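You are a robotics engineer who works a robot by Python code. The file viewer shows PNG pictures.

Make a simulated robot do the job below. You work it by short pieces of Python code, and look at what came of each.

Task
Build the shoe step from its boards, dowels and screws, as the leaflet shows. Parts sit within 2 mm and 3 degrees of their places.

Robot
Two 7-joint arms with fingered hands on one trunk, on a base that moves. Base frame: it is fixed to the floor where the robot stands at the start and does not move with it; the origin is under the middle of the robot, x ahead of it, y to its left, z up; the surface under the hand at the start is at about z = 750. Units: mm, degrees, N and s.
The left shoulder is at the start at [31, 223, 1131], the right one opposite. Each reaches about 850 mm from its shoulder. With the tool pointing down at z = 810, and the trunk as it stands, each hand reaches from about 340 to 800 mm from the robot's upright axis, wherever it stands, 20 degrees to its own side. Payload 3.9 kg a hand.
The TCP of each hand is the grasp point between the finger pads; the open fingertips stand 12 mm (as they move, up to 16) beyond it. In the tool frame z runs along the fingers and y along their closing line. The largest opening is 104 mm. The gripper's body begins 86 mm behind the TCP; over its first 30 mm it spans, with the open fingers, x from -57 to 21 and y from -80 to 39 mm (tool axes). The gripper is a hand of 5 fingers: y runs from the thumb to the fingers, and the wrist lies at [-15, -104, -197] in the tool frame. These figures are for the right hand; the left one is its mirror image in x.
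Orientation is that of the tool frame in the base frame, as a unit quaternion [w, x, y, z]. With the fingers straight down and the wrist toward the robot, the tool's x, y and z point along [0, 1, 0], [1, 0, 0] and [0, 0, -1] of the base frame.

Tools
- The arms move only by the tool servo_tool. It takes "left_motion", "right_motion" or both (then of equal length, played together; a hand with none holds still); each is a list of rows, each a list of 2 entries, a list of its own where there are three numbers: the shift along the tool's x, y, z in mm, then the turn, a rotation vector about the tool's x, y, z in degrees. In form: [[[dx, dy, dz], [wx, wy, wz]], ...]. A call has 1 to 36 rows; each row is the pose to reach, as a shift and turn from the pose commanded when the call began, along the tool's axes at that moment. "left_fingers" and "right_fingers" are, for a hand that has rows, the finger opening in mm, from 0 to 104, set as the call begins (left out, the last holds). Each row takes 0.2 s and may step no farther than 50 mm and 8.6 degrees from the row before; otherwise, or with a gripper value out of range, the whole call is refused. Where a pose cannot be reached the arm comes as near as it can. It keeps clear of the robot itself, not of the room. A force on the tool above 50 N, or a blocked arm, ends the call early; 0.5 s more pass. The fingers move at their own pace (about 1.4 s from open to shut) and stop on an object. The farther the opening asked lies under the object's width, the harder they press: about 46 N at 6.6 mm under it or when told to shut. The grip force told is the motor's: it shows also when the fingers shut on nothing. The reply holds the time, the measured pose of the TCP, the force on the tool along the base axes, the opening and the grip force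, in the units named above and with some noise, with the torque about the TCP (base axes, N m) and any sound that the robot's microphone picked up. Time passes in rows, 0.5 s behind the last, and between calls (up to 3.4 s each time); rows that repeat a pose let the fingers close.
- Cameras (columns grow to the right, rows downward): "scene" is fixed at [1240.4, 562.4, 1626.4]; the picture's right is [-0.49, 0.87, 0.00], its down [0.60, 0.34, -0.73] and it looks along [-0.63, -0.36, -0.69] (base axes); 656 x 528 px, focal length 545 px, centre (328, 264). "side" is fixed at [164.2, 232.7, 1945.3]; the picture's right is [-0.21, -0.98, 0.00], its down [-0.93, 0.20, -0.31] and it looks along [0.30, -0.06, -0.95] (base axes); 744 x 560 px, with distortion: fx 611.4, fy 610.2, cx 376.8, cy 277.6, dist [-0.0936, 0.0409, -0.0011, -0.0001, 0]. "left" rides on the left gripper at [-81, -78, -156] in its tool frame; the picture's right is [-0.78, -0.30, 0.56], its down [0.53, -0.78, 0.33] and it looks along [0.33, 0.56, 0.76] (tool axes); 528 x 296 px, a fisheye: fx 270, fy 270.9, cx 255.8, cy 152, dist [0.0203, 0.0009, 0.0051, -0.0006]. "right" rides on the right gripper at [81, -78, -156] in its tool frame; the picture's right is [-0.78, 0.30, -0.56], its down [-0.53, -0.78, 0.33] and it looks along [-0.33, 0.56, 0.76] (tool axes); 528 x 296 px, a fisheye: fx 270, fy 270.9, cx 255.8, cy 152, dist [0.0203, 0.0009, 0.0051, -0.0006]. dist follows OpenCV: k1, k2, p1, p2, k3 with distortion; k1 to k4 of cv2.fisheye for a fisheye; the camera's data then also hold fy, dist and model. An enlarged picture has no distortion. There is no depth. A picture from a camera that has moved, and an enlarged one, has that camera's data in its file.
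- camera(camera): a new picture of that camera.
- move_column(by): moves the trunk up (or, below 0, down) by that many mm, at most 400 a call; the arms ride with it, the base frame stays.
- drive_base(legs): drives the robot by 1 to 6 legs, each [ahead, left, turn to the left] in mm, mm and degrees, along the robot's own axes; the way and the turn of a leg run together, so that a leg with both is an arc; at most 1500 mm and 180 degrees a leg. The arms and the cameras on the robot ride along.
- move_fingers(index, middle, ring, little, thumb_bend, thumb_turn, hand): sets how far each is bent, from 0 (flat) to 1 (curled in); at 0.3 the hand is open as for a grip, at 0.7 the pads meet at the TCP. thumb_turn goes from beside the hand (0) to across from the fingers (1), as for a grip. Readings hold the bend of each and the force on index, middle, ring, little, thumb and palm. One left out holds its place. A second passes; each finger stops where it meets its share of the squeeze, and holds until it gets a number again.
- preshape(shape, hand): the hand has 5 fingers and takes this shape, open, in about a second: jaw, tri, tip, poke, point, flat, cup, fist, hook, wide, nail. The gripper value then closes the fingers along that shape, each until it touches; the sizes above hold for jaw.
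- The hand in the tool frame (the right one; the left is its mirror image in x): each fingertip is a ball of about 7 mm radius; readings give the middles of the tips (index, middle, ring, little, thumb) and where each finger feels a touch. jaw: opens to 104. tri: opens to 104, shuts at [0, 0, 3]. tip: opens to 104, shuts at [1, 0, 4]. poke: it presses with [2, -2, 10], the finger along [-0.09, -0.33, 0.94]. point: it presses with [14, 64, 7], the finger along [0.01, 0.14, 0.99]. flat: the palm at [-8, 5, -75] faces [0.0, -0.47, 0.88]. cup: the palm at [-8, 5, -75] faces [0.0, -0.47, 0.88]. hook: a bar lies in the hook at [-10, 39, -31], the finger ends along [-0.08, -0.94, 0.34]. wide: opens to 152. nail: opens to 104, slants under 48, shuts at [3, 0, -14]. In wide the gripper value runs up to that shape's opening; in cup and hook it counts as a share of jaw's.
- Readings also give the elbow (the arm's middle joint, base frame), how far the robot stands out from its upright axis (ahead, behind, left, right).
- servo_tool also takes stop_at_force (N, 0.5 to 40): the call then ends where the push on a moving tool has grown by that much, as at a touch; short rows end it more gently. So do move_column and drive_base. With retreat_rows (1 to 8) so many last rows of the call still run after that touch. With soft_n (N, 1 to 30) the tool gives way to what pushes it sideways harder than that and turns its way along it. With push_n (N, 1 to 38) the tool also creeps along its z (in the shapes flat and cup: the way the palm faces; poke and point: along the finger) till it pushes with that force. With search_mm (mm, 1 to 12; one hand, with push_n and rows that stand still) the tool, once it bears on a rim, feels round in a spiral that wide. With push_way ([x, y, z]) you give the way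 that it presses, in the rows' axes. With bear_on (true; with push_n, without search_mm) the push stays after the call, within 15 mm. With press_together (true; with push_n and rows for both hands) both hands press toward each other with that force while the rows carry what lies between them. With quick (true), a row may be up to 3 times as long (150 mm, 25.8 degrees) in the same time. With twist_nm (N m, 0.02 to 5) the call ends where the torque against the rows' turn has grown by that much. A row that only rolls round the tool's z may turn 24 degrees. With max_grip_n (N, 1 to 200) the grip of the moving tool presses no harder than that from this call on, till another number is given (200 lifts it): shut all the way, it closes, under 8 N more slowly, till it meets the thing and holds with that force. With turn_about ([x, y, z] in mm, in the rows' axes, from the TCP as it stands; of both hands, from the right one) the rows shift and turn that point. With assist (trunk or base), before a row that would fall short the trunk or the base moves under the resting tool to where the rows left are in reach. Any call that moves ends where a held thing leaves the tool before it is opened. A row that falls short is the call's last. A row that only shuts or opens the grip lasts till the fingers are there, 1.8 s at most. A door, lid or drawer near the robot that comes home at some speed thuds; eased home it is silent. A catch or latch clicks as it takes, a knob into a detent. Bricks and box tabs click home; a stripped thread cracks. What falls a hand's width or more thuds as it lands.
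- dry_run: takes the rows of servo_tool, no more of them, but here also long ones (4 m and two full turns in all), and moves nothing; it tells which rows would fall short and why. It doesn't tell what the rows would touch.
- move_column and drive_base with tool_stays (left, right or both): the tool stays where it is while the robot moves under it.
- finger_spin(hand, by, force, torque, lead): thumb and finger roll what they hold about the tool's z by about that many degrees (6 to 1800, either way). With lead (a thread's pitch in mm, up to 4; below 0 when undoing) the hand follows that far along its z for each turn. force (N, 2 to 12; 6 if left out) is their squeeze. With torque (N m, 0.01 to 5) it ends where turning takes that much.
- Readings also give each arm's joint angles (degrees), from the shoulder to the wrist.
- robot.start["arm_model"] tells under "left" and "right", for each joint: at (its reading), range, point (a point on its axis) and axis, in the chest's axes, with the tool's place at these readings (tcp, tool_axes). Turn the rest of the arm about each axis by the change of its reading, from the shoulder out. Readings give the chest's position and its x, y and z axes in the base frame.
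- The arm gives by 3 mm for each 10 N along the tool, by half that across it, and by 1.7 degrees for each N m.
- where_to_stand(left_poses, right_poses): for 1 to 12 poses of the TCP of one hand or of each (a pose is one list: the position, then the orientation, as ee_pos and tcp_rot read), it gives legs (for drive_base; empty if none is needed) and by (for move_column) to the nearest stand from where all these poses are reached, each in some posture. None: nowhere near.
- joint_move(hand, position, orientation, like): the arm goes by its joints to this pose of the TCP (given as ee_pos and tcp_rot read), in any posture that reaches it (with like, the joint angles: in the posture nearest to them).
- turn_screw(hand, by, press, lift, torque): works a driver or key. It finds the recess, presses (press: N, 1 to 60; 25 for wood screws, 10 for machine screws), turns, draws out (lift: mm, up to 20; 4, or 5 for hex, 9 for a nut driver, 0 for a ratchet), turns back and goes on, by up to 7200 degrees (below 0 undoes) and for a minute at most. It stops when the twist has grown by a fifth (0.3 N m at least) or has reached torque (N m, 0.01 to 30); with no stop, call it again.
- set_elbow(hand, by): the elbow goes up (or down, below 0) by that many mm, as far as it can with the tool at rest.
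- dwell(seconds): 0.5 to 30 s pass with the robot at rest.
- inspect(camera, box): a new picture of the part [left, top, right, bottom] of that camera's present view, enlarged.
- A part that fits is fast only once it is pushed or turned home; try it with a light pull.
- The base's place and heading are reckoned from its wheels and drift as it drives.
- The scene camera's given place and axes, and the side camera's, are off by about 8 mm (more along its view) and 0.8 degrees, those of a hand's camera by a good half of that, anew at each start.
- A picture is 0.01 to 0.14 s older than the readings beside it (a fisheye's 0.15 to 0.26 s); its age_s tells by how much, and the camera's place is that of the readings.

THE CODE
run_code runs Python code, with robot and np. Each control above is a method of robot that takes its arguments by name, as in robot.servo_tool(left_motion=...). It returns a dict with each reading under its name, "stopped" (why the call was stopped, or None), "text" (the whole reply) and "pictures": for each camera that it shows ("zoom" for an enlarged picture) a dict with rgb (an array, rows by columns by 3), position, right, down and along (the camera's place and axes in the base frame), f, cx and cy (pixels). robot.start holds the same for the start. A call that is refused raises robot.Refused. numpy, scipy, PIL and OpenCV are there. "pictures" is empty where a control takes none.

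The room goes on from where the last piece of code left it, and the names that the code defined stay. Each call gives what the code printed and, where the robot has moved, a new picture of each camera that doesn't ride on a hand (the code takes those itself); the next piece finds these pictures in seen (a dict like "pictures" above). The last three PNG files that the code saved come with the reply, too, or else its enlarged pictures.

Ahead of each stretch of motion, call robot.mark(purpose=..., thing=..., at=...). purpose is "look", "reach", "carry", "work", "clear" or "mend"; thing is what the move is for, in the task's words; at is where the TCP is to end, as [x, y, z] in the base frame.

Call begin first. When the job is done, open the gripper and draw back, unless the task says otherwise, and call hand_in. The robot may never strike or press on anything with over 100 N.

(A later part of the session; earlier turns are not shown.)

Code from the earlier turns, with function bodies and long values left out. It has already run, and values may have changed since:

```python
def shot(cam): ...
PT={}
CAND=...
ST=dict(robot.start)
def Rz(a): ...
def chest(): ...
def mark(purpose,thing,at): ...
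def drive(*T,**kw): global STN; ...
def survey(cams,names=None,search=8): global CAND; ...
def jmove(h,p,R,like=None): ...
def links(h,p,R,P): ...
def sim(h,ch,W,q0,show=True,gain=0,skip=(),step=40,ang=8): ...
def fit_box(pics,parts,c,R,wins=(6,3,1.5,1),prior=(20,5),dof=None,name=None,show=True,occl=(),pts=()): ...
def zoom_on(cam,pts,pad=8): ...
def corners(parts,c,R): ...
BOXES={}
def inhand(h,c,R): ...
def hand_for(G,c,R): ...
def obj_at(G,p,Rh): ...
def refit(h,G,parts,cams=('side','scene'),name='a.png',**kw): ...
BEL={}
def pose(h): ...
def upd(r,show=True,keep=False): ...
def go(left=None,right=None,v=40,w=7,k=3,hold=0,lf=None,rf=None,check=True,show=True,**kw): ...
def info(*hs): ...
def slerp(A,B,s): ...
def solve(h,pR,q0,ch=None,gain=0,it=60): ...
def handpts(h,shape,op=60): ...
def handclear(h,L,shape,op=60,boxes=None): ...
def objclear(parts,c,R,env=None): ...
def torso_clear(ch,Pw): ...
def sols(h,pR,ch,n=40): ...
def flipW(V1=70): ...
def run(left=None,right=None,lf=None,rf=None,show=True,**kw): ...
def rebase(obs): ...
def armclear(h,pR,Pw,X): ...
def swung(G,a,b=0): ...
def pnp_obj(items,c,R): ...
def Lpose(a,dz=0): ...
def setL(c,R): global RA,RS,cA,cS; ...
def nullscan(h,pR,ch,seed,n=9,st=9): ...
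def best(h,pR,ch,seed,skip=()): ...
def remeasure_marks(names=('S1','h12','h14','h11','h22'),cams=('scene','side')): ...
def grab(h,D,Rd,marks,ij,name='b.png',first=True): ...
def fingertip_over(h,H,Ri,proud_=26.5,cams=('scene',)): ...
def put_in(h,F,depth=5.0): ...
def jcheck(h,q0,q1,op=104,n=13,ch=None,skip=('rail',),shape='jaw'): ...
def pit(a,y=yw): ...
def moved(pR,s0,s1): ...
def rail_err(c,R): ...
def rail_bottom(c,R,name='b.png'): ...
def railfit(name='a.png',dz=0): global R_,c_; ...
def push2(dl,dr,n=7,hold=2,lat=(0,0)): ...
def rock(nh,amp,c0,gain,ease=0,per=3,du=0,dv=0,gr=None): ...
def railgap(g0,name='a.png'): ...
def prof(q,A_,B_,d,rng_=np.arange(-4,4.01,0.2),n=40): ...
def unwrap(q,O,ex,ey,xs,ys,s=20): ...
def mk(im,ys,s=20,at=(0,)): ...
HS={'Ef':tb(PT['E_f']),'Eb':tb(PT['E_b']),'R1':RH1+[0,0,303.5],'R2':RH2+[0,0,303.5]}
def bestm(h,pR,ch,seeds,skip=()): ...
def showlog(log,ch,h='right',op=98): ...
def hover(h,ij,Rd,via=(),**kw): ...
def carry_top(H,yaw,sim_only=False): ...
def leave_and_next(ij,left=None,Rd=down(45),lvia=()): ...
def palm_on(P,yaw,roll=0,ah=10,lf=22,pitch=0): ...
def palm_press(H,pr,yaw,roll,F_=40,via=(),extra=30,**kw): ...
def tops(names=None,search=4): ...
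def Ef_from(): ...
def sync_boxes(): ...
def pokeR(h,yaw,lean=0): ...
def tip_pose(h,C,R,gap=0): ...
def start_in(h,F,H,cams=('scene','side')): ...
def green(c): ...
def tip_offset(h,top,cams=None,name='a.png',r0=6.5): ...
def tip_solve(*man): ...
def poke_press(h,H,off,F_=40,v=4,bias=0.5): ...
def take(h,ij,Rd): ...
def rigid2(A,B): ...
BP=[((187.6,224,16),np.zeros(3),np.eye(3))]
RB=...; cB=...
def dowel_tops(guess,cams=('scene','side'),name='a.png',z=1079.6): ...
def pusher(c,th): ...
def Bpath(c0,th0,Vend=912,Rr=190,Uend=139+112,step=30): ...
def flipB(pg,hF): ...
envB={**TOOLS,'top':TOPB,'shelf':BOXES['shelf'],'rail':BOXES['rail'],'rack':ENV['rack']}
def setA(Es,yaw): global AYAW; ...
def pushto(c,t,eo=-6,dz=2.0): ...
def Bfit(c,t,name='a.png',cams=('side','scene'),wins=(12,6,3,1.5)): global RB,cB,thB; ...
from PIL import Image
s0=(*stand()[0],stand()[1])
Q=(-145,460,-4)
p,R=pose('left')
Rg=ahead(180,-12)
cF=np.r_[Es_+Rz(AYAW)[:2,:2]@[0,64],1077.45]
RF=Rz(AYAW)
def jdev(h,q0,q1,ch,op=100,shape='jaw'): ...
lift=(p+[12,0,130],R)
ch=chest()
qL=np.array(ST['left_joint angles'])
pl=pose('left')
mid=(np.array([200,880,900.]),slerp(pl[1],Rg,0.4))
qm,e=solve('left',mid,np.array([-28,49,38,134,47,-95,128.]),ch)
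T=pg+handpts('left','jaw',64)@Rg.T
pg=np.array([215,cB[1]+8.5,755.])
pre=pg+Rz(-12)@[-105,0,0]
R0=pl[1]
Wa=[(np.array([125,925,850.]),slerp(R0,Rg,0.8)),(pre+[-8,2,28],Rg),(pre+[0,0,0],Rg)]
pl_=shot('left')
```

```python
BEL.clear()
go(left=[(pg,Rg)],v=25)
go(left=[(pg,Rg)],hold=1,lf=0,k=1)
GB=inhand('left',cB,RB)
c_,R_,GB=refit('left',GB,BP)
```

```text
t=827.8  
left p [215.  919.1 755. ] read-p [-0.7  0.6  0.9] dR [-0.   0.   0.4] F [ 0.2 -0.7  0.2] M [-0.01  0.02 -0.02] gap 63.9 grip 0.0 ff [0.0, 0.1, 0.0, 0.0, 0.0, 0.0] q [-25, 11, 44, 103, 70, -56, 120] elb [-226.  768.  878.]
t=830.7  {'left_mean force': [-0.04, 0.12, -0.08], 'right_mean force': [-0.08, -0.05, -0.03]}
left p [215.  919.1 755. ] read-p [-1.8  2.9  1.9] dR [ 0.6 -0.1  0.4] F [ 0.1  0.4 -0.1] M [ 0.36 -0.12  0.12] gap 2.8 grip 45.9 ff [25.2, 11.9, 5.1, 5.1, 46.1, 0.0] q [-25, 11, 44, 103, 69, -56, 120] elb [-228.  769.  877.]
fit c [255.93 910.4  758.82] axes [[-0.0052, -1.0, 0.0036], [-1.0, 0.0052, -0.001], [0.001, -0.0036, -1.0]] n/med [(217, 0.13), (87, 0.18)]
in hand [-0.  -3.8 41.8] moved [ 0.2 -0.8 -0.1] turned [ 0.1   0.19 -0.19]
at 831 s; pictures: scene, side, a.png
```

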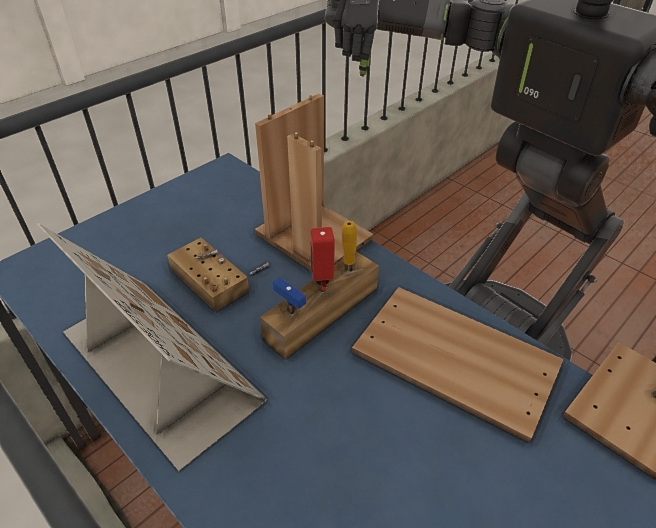

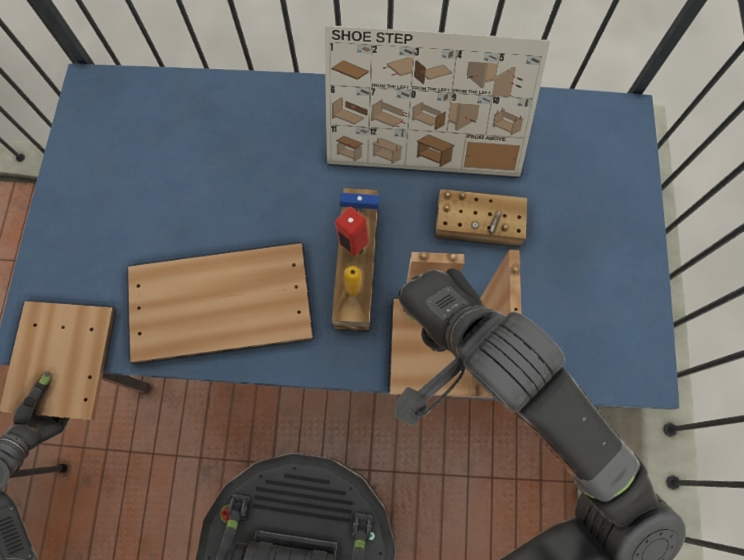

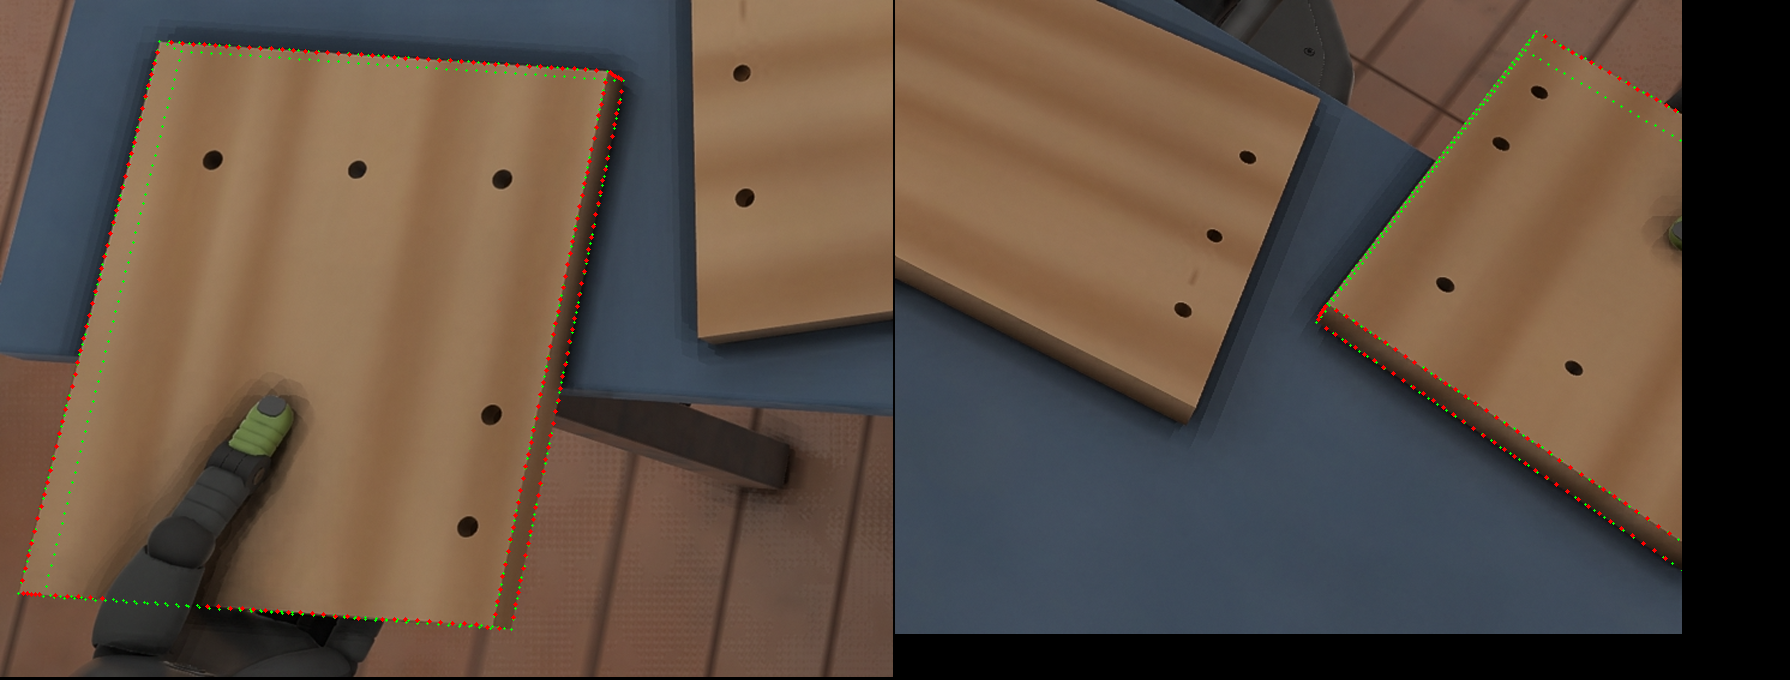

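```python
hF=hand_for(GB,cF+[0,0,14],RF)
W=flipB(pg,hF)[:6]
pr,Rr=pose('right')
RW=(np.array([290,-110,1170.]),pokeR('right',20))
ch=chest()
qq,log=sim('right',ch,[(pr,Rr),(np.array([280,50,1190.]),slerp(Rr,RW[1],0.5)),RW],np.array(ST['right_joint angles']))
for P_,yaw in (((273,72,1085),20),((393,74,1085),20),((333,73,1085),20),((406,191,1085),20),((406,191,1085),-10)):
    tp=tip_pose('right',np.array(P_,float),pokeR('right',yaw),0); q_,e=solve('right',tp,qq); print(P_,tp[0].round(0),q_.round(0),round(e,1))
```

```text
  [ 280.   50. 1190.] [ 85  75 -43  96 102 -84  -8] err 0.0 elbow [ -58.  -81. 1172.] clear (159, 'hand', 'shelf')
  [ 290. -110. 1170.] [ 78  81 -42  70 111 -77 -32] err 0.0 elbow [ -92.  -87. 1168.] clear (165, 'hand', 'shelf')
(273, 72, 1085) [ 256.   66. 1090.] [ 62.  98. -49. 117. 108. -42.  -5.] 0.0
(393, 74, 1085) [ 376.   68. 1090.] [ 71.  72. -50.  96.  94. -54.  -4.] 0.0
(333, 73, 1085) [ 316.   67. 1090.] [ 66.  84. -49. 107.  99. -49.  -2.] 0.0
(406, 191, 1085) [ 389.  185. 1090.] [ 75.  62. -54. 106.  75. -56.  20.] 0.0
(406, 191, 1085) [ 388.  194. 1090.] [ 77.  53. -56. 116.  42. -81.  62.] 0.0
at 831 s; pictures: none, as the robot has not moved
```

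```python
mark('carry','right side (board B)',hF[0])
go(left=W,right=[(np.array([280,50,1190.]),slerp(Rr,RW[1],0.5)),RW],v=38,w=6.5)
c_,R_,GB=refit('left',GB,BP,wins=(25,12,6,3,1.5),prior=(40,20))
```

```text
t=838.5  
left p [ 330.  450. 1125.] read-p [ 0.9  1.  -1.1] dR [ 0.4 -0.3  0.2] F [ 0.3  0.6 -4.4] M [0.15 0.13 0.  ] gap 2.5 grip 46.2 ff [28.4, 8.2, 3.4, 3.3, 47.8, 0.0] q [28, 27, -27, 107, -19, 29, 73] elb [ 54. 809. 908.]
right p [ 290. -110. 1170.] read-p [ 1.  -0.5 -1.2] dR [0.  0.4 0.1] F [ 0.5  0.5 -0.5] M [-0.02 -0.01  0.01] gap 22.5 grip 0.1 ff [0.0, 0.1, 0.0, 0.0, 0.0, 0.0] q [76, 81, -39, 70, 111, -78, -31] elb [ -89.  -89. 1166.]
fit c [ 354.39  415.45 1117.5 ] axes [[0.9341, 0.3407, -0.1065], [-0.3359, 0.94, 0.06], [0.1206, -0.0203, 0.9925]] n/med [(194, 0.03), (201, 0.07)]
in hand [11.1 -7.5 40.8] moved [11.1 -3.7 -1. ] turned [ 3.99 11.53 -5.54]
at 839 s; pictures: scene, side, a.png
```

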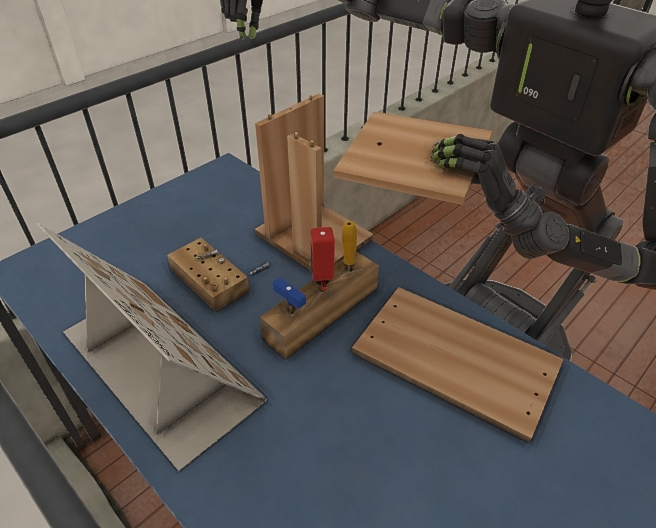

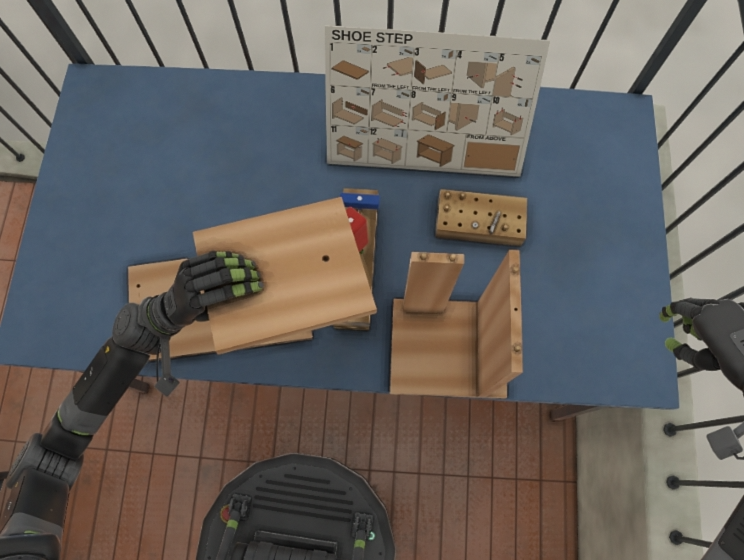

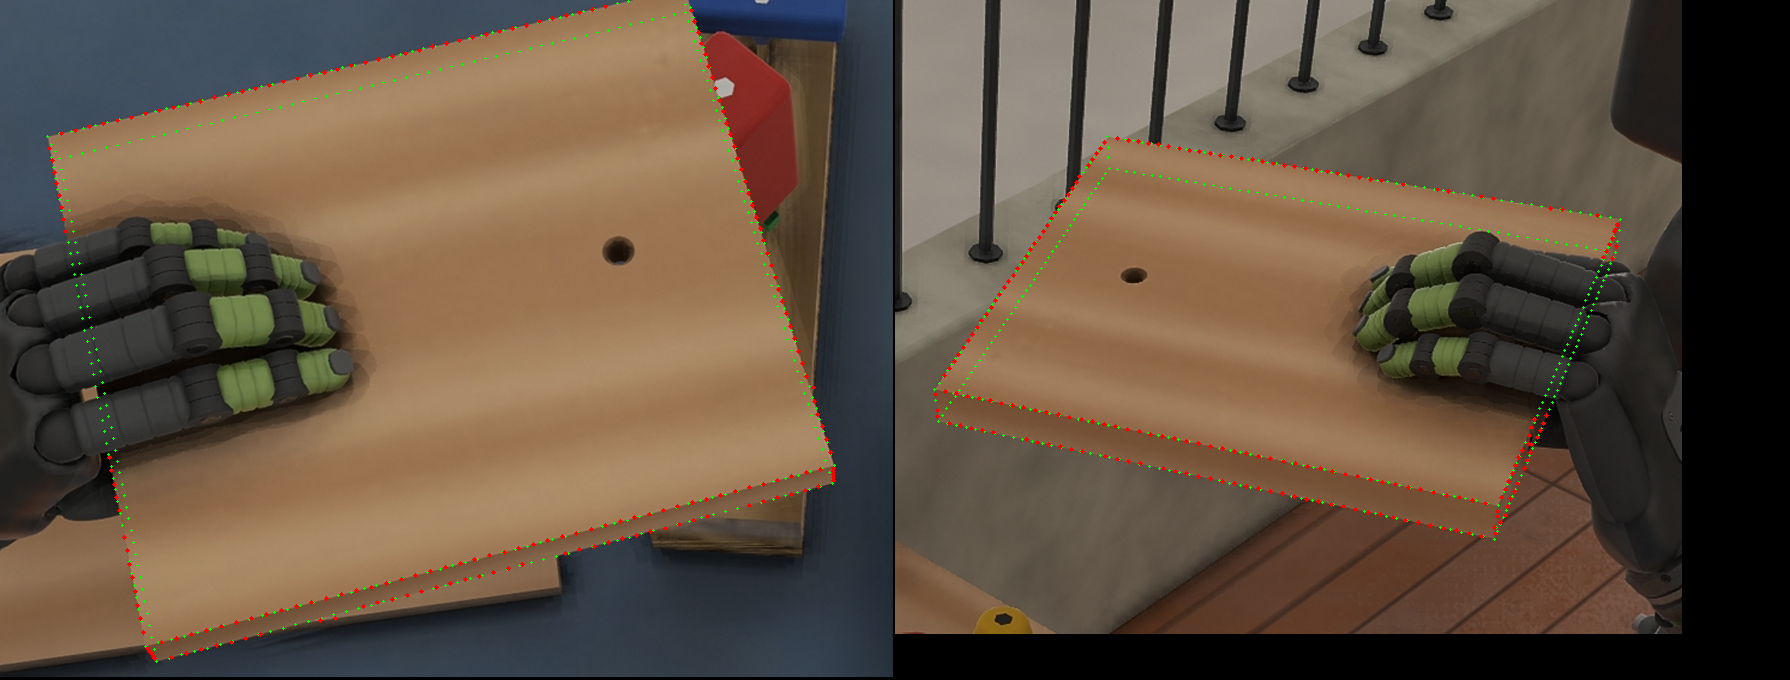

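```python
D=dowel_tops(HS); print(D)
BOXES.pop('B',None)
hF=hand_for(GB,cF+[0,0,14],RF); print(hF[0].round(1), hF[1].round(2))
ch=chest()
qq,log=sim('left',ch,[pose('left'),(hF[0]+[0,90,22],hF[1]),hF,hand_for(GB,cF,RF)],np.array(ST['left_joint angles']),show=False)
for l in log:
    c_,R_=obj_at(GB,l[0],l[1]); print(l[0].round(0),l[2].round(0).astype(int),'elb',l[3][3].round(0),l[5],torso_clear(ch,l[3]),objclear(BP,c_,R_,envB),handclear('left',[l[:2]],'jaw',10),round(l[6],1))
```

```text
None
[ 319.1  177.8 1095.3] [[ 0.99 -0.11  0.02]
 [ 0.03  0.06 -1.  ]
 [ 0.11  0.99  0.06]]
[ 328.  414. 1123.] [ 31  22 -31 102 -20  31  72] elb [ 70. 785. 908.] (158, 'elbow', 'table') 157 (55, 'rail') [187] 0.0
[ 326.  377. 1122.] [ 34  17 -35  97 -21  35  71] elb [ 86. 757. 910.] (148, 'elbow', 'table') 146 (34, 'rail') [155] 0.0
[ 323.  341. 1120.] [ 37  12 -37  91 -22  38  70] elb [101. 727. 914.] (141, 'elbow', 'table') 132 (33, 'rail') [125] 0.0
[ 321.  304. 1119.] [ 41   7 -39  84 -22  43  68] elb [115. 695. 922.] (113, 'wrist', 'sdrv') 122 (34, 'rail') [99] 0.0
[ 319.  268. 1117.] [ 44   2 -41  76 -22  48  67] elb [127. 662. 934.] (83, 'wrist', 'sdrv') 116 (39, 'rail') [82] 0.0
[ 319.  238. 1110.] [ 45  -3 -42  70 -23  49  64] elb [128. 636. 939.] (61, 'wrist', 'sdrv') 107 (29, 'shelf') [64] 0.0
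[ 319.  208. 1103.] [ 46  -7 -42  64 -23  51  61] elb [128. 610. 946.] (40, 'wrist', 'sdrv') 102 (21, 'shelf') [55] 0.0
[ 319.  178. 1095.] [ 48 -12 -42  56 -23  53  58] elb [128. 583. 956.] (22, 'wrist', 'sdrv') 101 (14, 'shelf') [50] 0.0
[ 319.  178. 1081.] [ 47 -13 -42  54 -23  55  57] elb [125. 581. 954.] (15, 'wrist', 'sdrv') 99 (1, 'shelf') [40] 0.0
at 839 s; pictures: a.png
```

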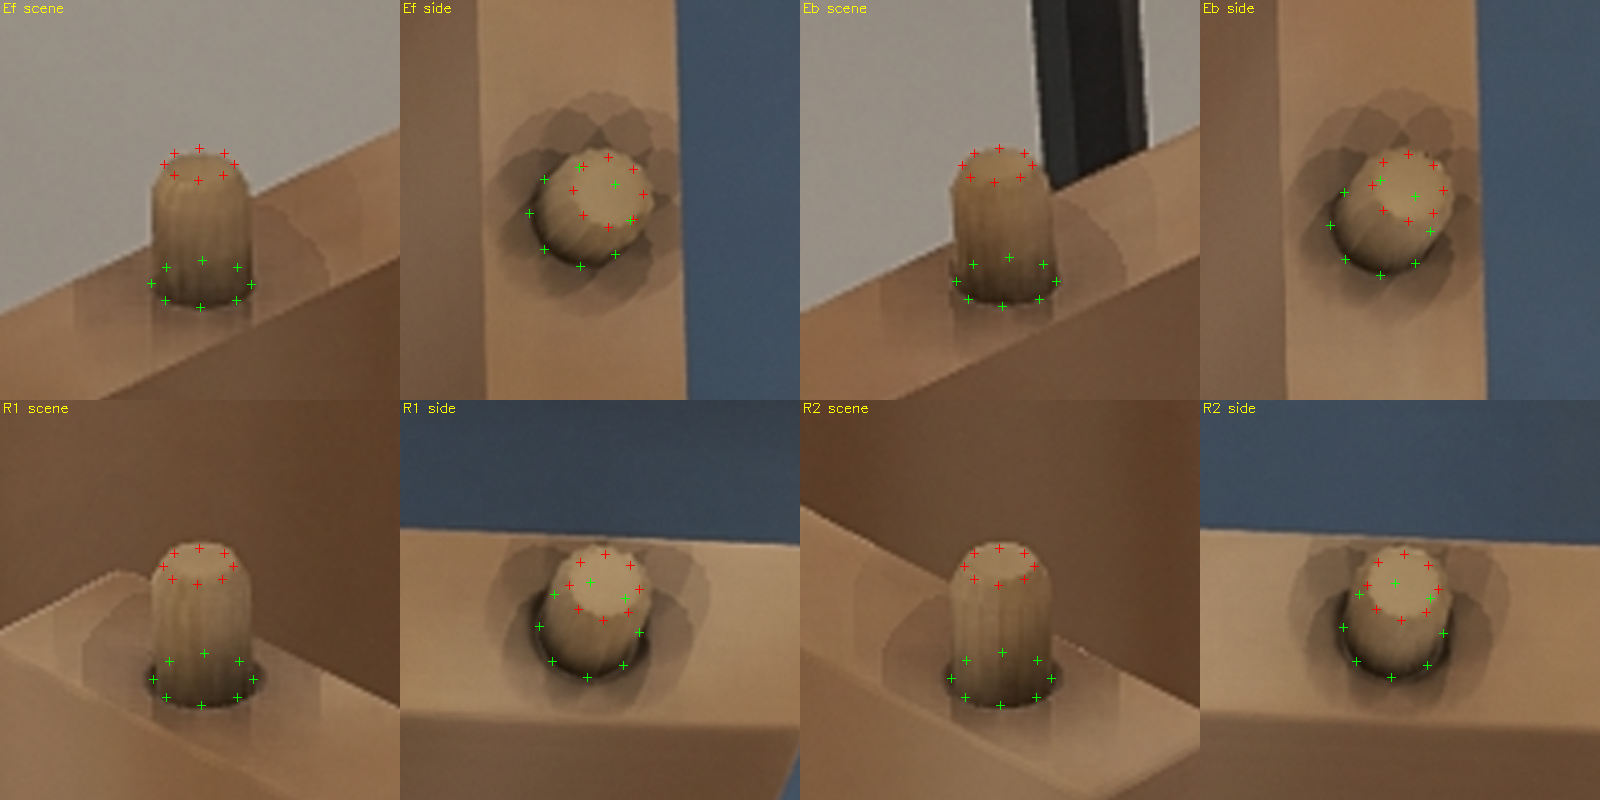

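```python
hF=hand_for(GB,cF+[0,0,16.5],RF)
mark('carry','right side (board B)',hand_for(GB,cF+[0,0,7],RF)[0])
go(left=[(hF[0]+[0,130,22],hF[1]),(hF[0]+[0,25,10],hF[1]),hF],v=32,w=5)
def Berr(c_,R_):
    out={}
    for n,v in dict(Ef=(-60,-64),Eb=(60,-64),R1=(76,31),R2=(76,75)).items():
        out[n]=(c_+R_@[*v,-8]-HS[n]).round(2).tolist()
    print(out); return out
c_,R_,GB=refit('left',GB,BP); Berr(c_,R_);
```

```text
t=841.1  
left p [ 319.1  177.8 1097.8] read-p [ 1.8  3.8 -1.6] dR [-0.1  0.   0.1] F [ 0.2  0.1 -4.4] M [0.18 0.01 0.01] gap 2.2 grip 45.9 ff [29.2, 7.4, 2.6, 2.8, 46.2, 0.0] q [50, -9, -49, 58, -12, 51, 53] elb [140. 601. 963.]
fit c [ 331.02  138.69 1092.56] axes [[0.9983, 0.0068, -0.0573], [-0.0056, 0.9998, 0.0211], [0.0575, -0.0207, 0.9981]] n/med [(204, 0.05), (228, 0.06)]
in hand [10.3 -8.7 39. ] moved [-0.8 -1.2 -1.8] turned [ 1.16 -0.74 -3.32]
{'Ef': [-2.03, 2.69, 17.22], 'Eb': [-2.2, 1.06, 10.34], 'R1': [-0.82, 0.84, 11.43], 'R2': [-0.17, 0.84, 12.35]}
at 841 s; pictures: scene, side, a.png
```

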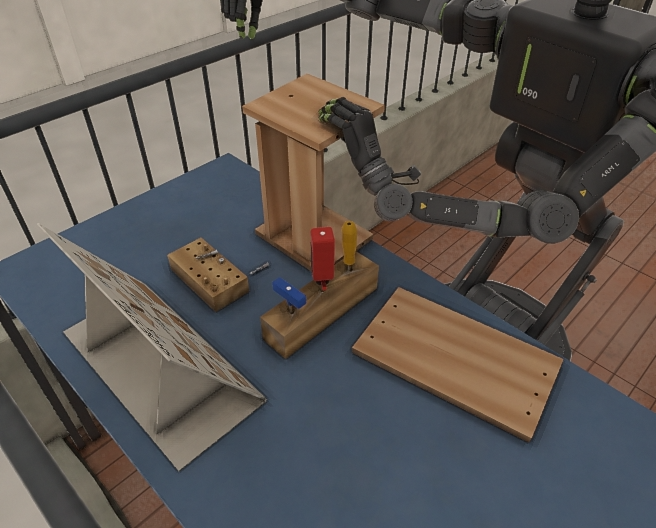

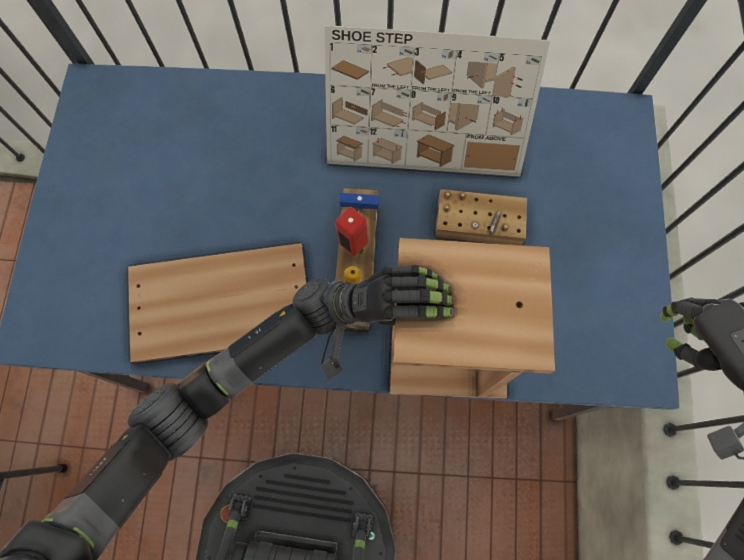

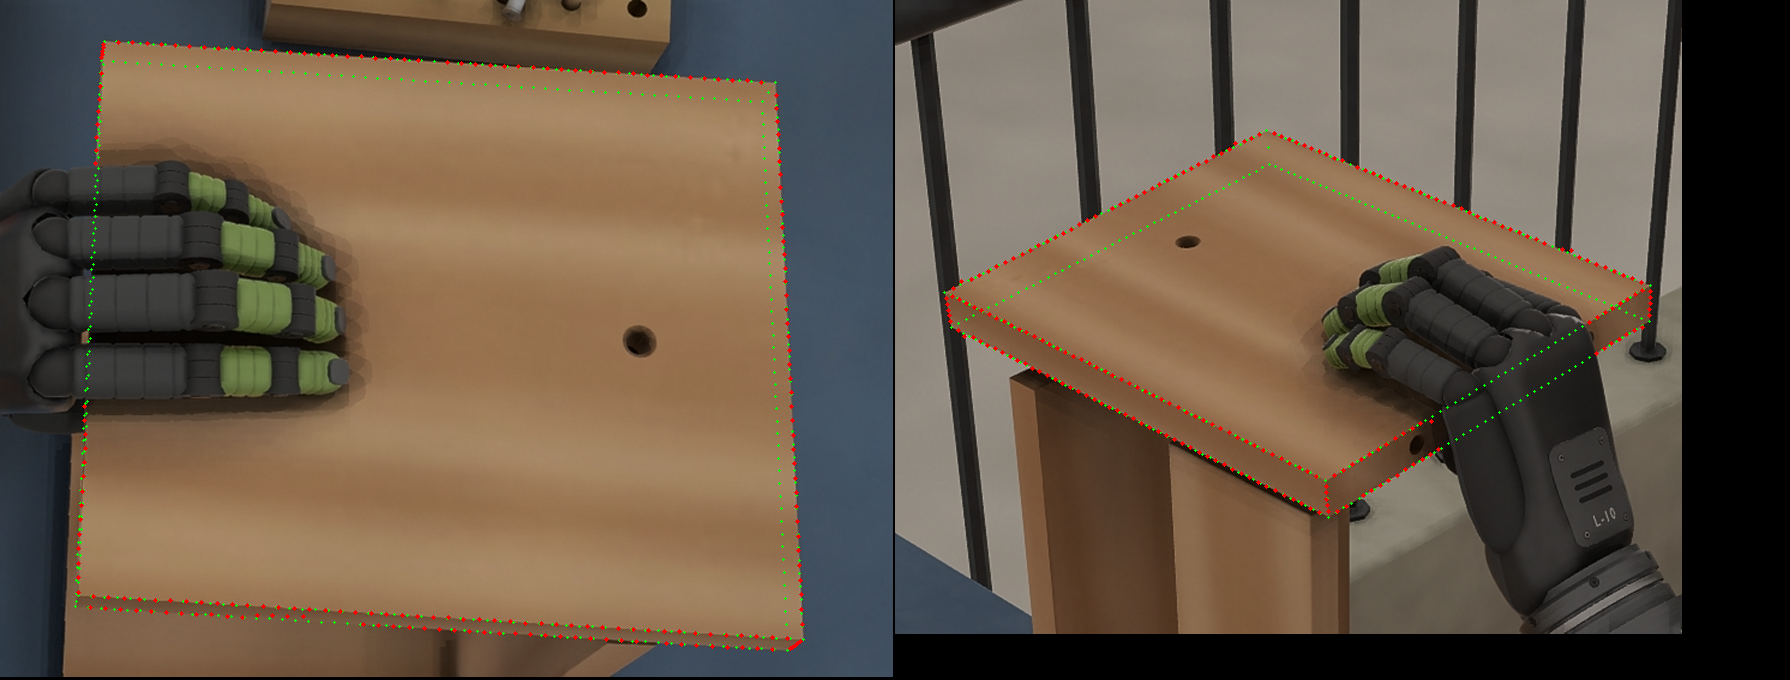

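```python
h1=hand_for(GB,cF+[0,0,13],RF); print(h1[0]-pose('left')[0])
go(left=[h1],v=6,w=1.5,k=2)
c_,R_,GB=refit('left',GB,BP); Berr(c_,R_);
```

```text
[-0.1  -1.79 -3.62]
t=843.1  
left p [ 319.   176.1 1094.1] read-p [ 0.7  2.4 -0. ] dR [0.3 0.4 0.3] F [-0.   0.4 -4.7] M [0.19 0.07 0.01] gap 1.9 grip 46.5 ff [28.8, 8.4, 2.9, 2.6, 47.2, 0.0] q [53, -8, -55, 55, -3, 54, 45] elb [149. 604. 975.]
fit c [ 330.95  136.04 1090.19] axes [[0.9996, 0.0168, -0.0224], [-0.0161, 0.9994, 0.0315], [0.0229, -0.0311, 0.9993]] n/med [(206, 0.06), (224, 0.06)]
in hand [ 9.4 -8.9 39.9] moved [-0.8 -0.2  0.9] turned [ 1.78 -0.42 -1.28]
{'Ef': [-1.23, -0.44, 12.07], 'Eb': [-1.25, -0.88, 9.38], 'R1': [-0.84, -0.98, 12.02], 'R2': [-0.65, -1.0, 13.4]}
at 843 s; pictures: scene, side, a.png
```

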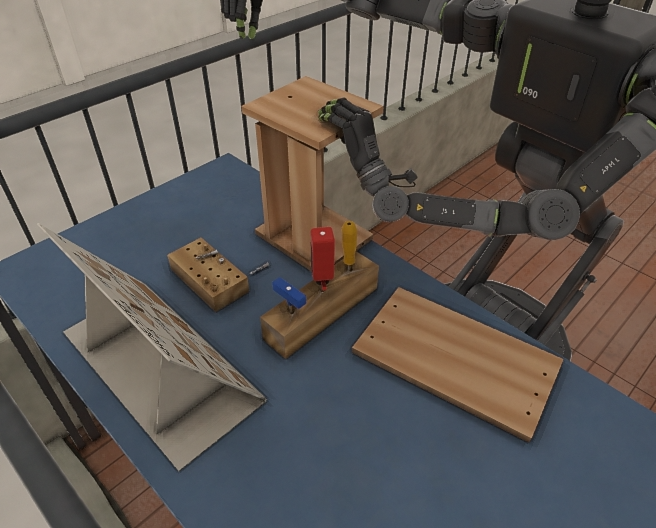

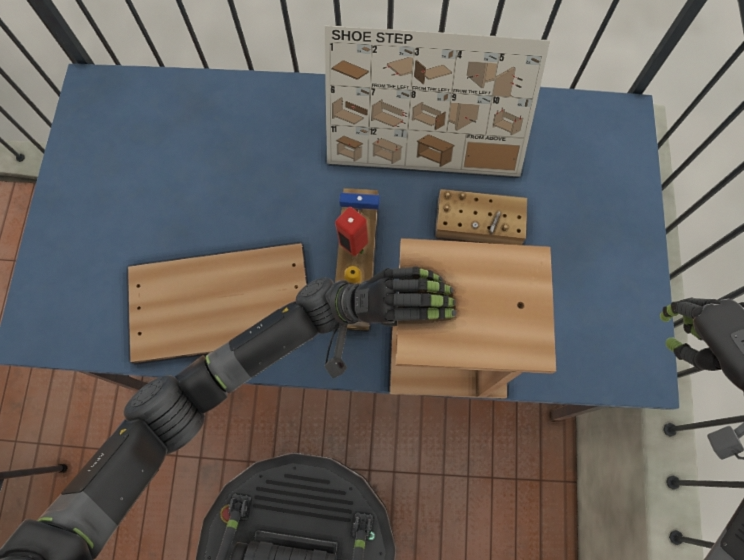

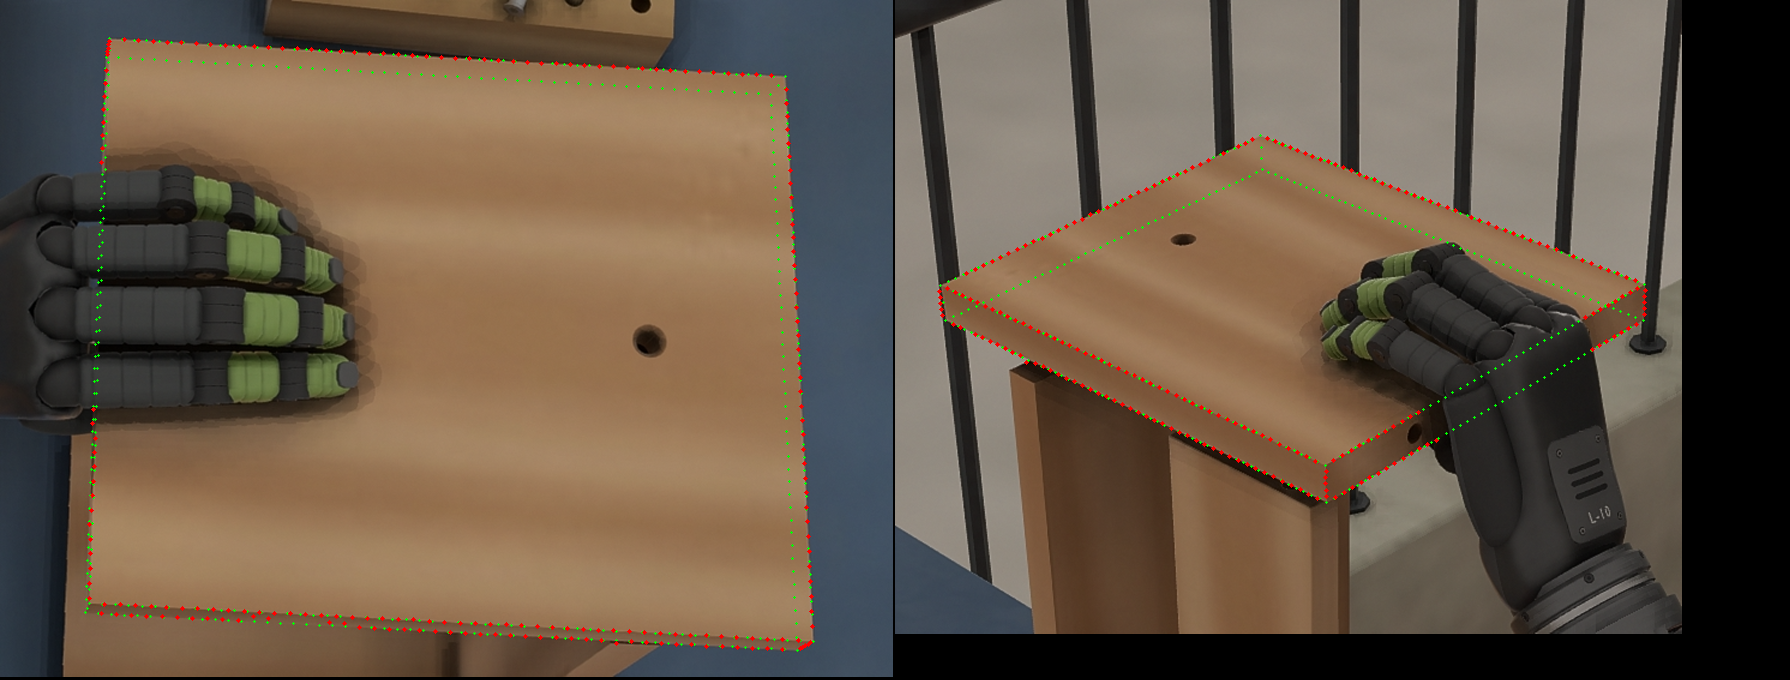

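```python
Rt=slerp(R_,RF,0.6)
Rt=Rz(AYAW-np.degrees(np.arctan2(Rt[1,0],Rt[0,0])))@Rt
cen=np.array([38,-5,-8.]); tgt=cF+RF@cen
h1=hand_for(GB,tgt+[0,0,10.8]-Rt@cen,Rt); h2=(h1[0]+[0,0,-7],h1[1]); print(h1[0]-pose('left')[0])
go(left=[h1,h2],v=2,w=1,k=1)
c_,R_,GB=refit('left',GB,BP); Berr(c_,R_);
```

```text
[ 0.64  0.86 -2.45]
t=844.4  
left p [ 319.6  176.9 1084.7] read-p [2.  3.2 3.4] dR [ 0.  -0.1  0.1] F [-0.7  0.4 -0.4] M [ 0.13 -0.09  0.03] gap 1.9 grip 46.1 ff [28.5, 9.2, 3.7, 3.8, 45.3, 0.0] q [56, -7, -62, 52, 6, 57, 40] elb [160. 606. 985.]
fit c [ 331.99  137.06 1085.23] axes [[0.9998, 0.0189, 0.0034], [-0.0189, 0.9998, 0.004], [-0.0034, -0.0041, 1.0]] n/med [(179, 0.07), (227, 0.08)]
in hand [10.3 -5.4 40.1] moved [0.8 3.5 0.2] turned [-0.52 -0.07  0.69]
{'Ef': [0.19, 0.21, 7.31], 'Eb': [0.19, 0.02, 7.73], 'R1': [0.34, 0.0, 8.16], 'R2': [0.4, 0.0, 8.34]}
at 844 s; pictures: scene, side, a.png
```

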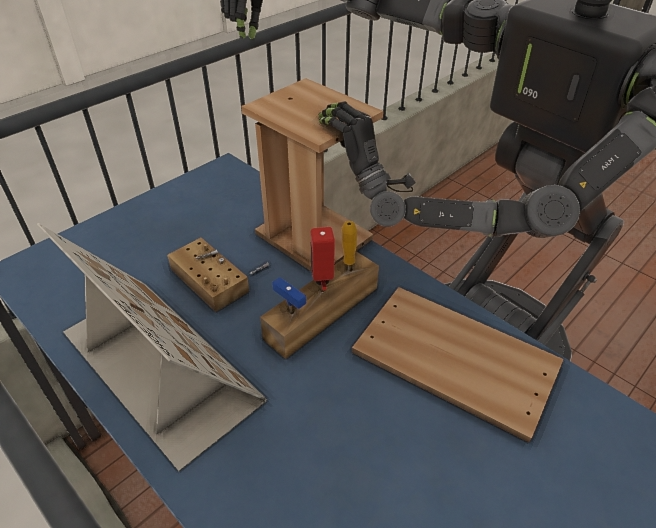

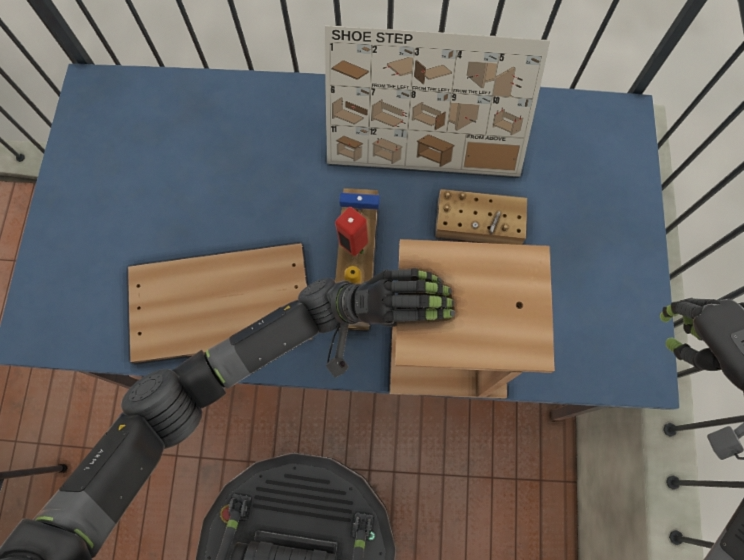

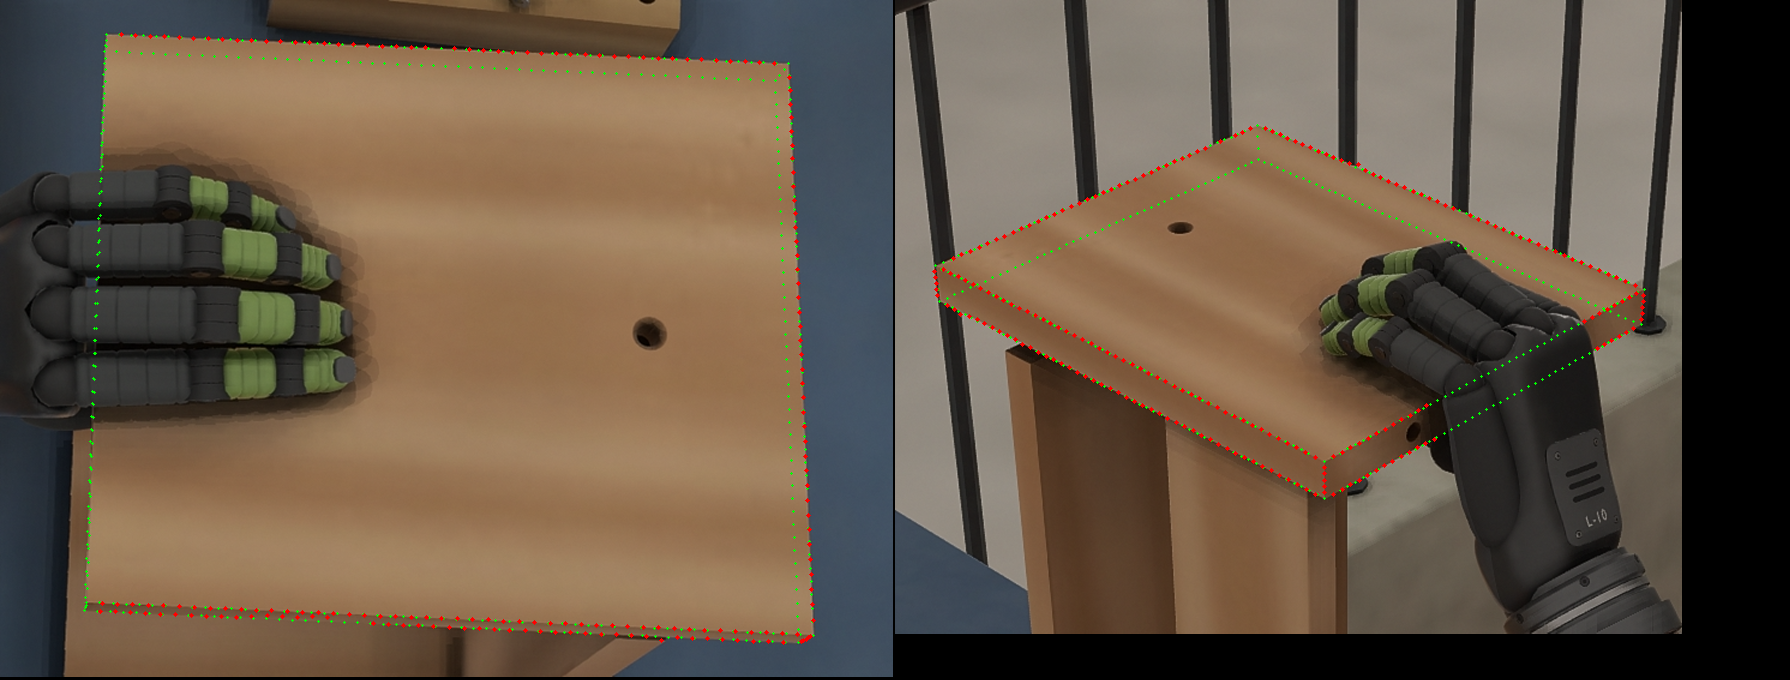

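```python
cBn,RBn=c_.copy(),R_.copy()
Pr=cF+RF@[-12,-57,8]; Pl=cF+RF@[80,50,8]; print(Pr,Pl)
mark('reach','right side (board B)',Pr+[0,0,8])
r=upd(robot.preshape(shape='poke',hand='right'),keep=True); print(ST['right_fingertips'],ST['right_finger bends'] if 'right_finger bends' in ST else [k for k in ST if k.startswith('right')])
Rr=pokeR('right',45)
T=np.array(ST['right_fingertips']); print(((T-T[0])@Rr.T).round(1))
```

```text
[ 320.89   79.74 1085.45] [ 410.69  188.6  1085.45]
t=846.0  
[[1.3, 7.2, 4.6], [-9.8, -3.8, -41.9], [-24.4, -7.3, -49.2], [-38.0, -9.3, -55.8], [11.5, 1.0, -39.4]] ['right_ee_pos', 'right_tcp_rot', 'right_wrist_force', 'right_moment', 'right_finger_gap', 'right_grasp_force', 'right_shape', 'right_bend', 'right_finger forces', 'right_fingertips', 'right_joint angles', 'right_elbow', "right joints allow a turn about the tool's z of", 'right_mean force', 'right_touch']
[[  0.    0.    0. ]
 [ -7.4 -28.7  39.1]
 [ -0.6 -43.3  43.5]
 [  6.7 -56.   47.8]
 [-19.  -10.1  40.2]]
at 846 s; pictures: scene, side
```

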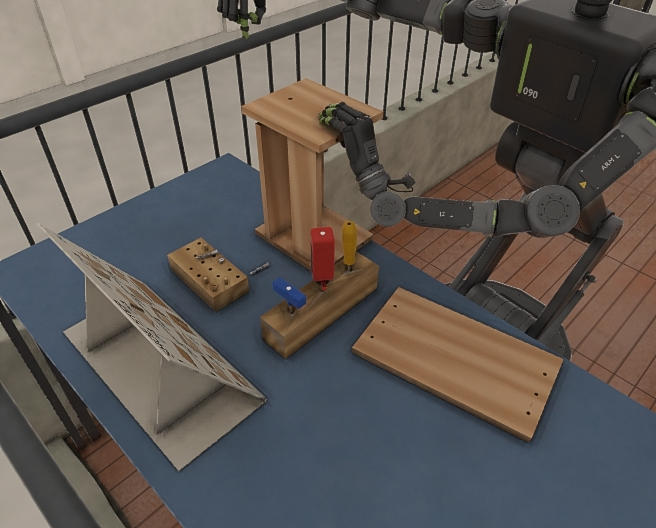

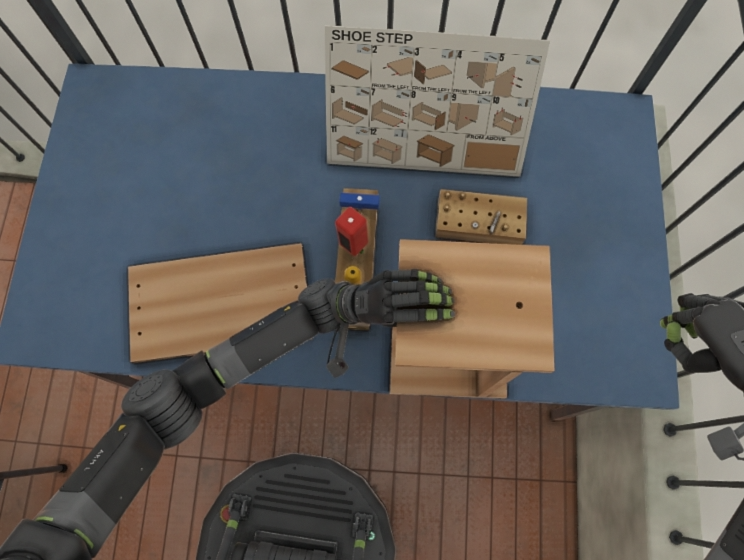

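```python
ch=chest()
def tipP(h,C,R,gap=0):
    t=np.array([1.3 if h=='right' else -1.3,7.2,4.6]); return np.array(C,float)+[0,0,7+gap]-R@t,R
Rr=pokeR('right',35)
tr=tipP('right',Pr+[0,0,7.5],Rr)
qr,log=sim('right',ch,[pose('right'),(tr[0]+[0,-30,45],Rr),tr],np.array(ST['right_joint angles']))
pl,Rl0=pose('left')
for yaw in(-40,-55,-70):
    Rl=pokeR('left',yaw); tl=tipP('left',Pl+[0,0,8],Rl)
    Wl=[(pl,Rl0),(pl+[-5,95,0],Rl0),(pl+[10,115,70],slerp(Rl0,Rl,0.3)),(tl[0]+[-25,60,60],slerp(Rl0,Rl,0.8)),(tl[0]+[0,0,20],Rl),tl]
    print('yaw',yaw); ql,log2=sim('left',ch,Wl,np.array(ST['left_joint angles']))
    Lr=links('right',tr[0],Rr,log[-1][3]); 
    m=(999,)
    for l in log2:
        Ll=links('left',l[0],l[1],l[3])
        for a,(a0,a1,ra) in Lr.items():
            for b,(b0,b1,rb) in Ll.items():
                d=np.linalg.norm(np.linspace(a0,a1,9)[:,None]-np.linspace(b0,b1,9)[None],axis=2).min()-ra-rb; m=min(m,(int(d),a,b))
    print('arm-arm',m)
```

```text
[ 315.   44. 1147.] [ 76  77 -46  90 115 -69 -25] err 0.0 elbow [ -70.  -85. 1156.] clear (120, 'hand', 'shelf')
  [ 315.   74. 1102.] [ 70  79 -48  98 114 -59 -24] err 0.0 elbow [ -84.  -88. 1151.] clear (69, 'hand', 'shelf')
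yaw -40
  [ 315.  272. 1085.] [ 51   9 -60  71   7  54  42] err 0.0 elbow [152. 695. 963.] clear (24, 'wrist', 'sdrv')
  [ 330.  292. 1155.] [ 62  23 -62 100  12   6  55] err 0.0 elbow [ 176.  774. 1023.] clear (92, 'wrist', 'sdrv')
  [ 380.  255. 1162.] [102  15 -86  92  50 -37  61] err 0.0 elbow [ 218.  723. 1225.] clear (135, 'hand', 'rail')
  [ 405.  195. 1122.] [106  -4 -91  67  67 -48  51] err 0.0 elbow [ 208.  612. 1248.] clear (88, 'hand', 'rail')
  [ 405.  195. 1102.] [105  -4 -92  68  65 -46  54] err 0.0 elbow [ 211.  613. 1239.] clear (68, 'hand', 'rail')
arm-arm (115, 'hand', 'hand')
yaw -55
  [ 315.  272. 1085.] [ 51   9 -60  71   7  54  42] err 0.0 elbow [152. 695. 963.] clear (24, 'wrist', 'sdrv')
  [ 330.  292. 1155.] [ 67  24 -66  97  11  13  59] err 0.0 elbow [ 184.  779. 1044.] clear (91, 'wrist', 'sdrv')
  [ 382.  256. 1162.] [ 126   10 -121   86   44    1   88] err 0.0 elbow [ 175.  702. 1343.] clear (135, 'hand', 'rail')
  [ 407.  196. 1122.] [ 133  -17 -144   61   19   18  143] err 0.0 elbow [ 135.  555. 1358.] clear (88, 'hand', 'rail')
  [ 407.  196. 1102.] [ 131  -17 -143   63   19   15  142] err 0.0 elbow [ 142.  557. 1350.] clear (68, 'hand', 'rail')
arm-arm (120, 'hand', 'hand')
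yaw -70
  [ 315.  272. 1085.] [ 51   9 -60  71   7  54  42] err 0.0 elbow [152. 695. 963.] clear (24, 'wrist', 'sdrv')
  [ 330.  292. 1155.] [ 70  24 -69  93   8  21  63] err 0.0 elbow [ 191.  778. 1060.] clear (99, 'wrist', 'sdrv')
  [ 384.  257. 1162.] [ 122   10 -120   76   18   18  106] err 0.0 elbow [ 187.  699. 1322.] clear (134, 'hand', 'rail')
  [ 409.  197. 1122.] [ 124  -14 -140   49   20   34  127] err 0.0 elbow [ 165.  566. 1321.] clear (88, 'hand', 'rail')
  [ 409.  197. 1102.] [ 122  -14 -139   51   20   32  125] err 0.0 elbow [ 170.  568. 1314.] clear (68, 'hand', 'rail')
arm-arm (122, 'hand', 'hand')
at 846 s; pictures: none, as the robot has not moved
```

```python
go(right=[(tr[0]+[0,-50,55],slerp(pose('right')[1],Rr,0.8)),(tr[0]+[0,0,22],Rr),(tr[0]+[0,0,7],Rr)],v=35)
mark('work','right side (board B)',tr[0])
go(right=[(tr[0]+[0,0,-8],Rr)],v=3,k=1,stop_at_force=8)
info('left')
c_,R_=fit_box([zoom_on(k,corners(BP,cBn,RBn)) for k in('side','scene')],BP,cBn,RBn,name='a.png',wins=(6,3,1.5)); Berr(c_,R_);
```

```text
t=848.3  
right p [ 315.    73.7 1108.8] read-p [-1.3  0.6 -2.2] dR [ 0.3 -0.  -0.1] F [-0.3  0.1 -0.2] M [ 0.01 -0.01  0.  ] gap 0.0 grip 0.0 ff [0.1, 0.1, 0.0, 0.0, 0.0, 0.0] q [68, 79, -45, 98, 114, -60, -23] elb [ -84.  -87. 1150.]
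t=850.0 STOPPED: stopped in row 5 (right hand): the force on the tool changed by as much as was asked; the commanded pose now lies on the row's line, as far along as the tool got {'right_touch': [[1.1, 1.1, 10.4], None, None, None, None], 'stopped in row 5 (right hand)': "the force on the tool changed by as much as was asked; the commanded pose now lies on the row's line, as far along as the tool got"}
right p [ 316.5   72.5 1101.2] read-p [-1.3  0.6 -2.2] dR [ 0.3 -0.  -0.1] F [0.  0.2 0.6] M [ 0.01 -0.06  0.01] gap 0.0 grip 0.0 ff [1.2, 0.0, 0.1, 0.0, 0.1, 0.0] q [66, 79, -45, 98, 114, -59, -24] elb [ -85.  -89. 1147.]
left p [ 319.6  176.9 1084.7] read-p [2.  3.3 1. ] dR [ 0.2 -0.1 -0.1] F [-2.1  0.8 -0.2] M [ 0.2  -0.14  0.05] gap 2.0 grip 46.4 ff [29.3, 8.6, 4.1, 4.5, 46.9, 0.0] q [56, -7, -62, 52, 6, 57, 40] elb [160. 606. 985.]
fit c [ 331.99  137.02 1084.07] axes [[0.9998, 0.0189, 0.0113], [-0.019, 0.9998, 0.0066], [-0.0112, -0.0068, 0.9999]] n/med [(176, 0.07), (220, 0.07)]
{'Ef': [0.26, 0.19, 5.52], 'Eb': [0.26, 0.01, 6.88], 'R1': [0.39, -0.01, 7.68], 'R2': [0.46, -0.01, 7.97]}
at 850 s; pictures: scene, side, a.png
```

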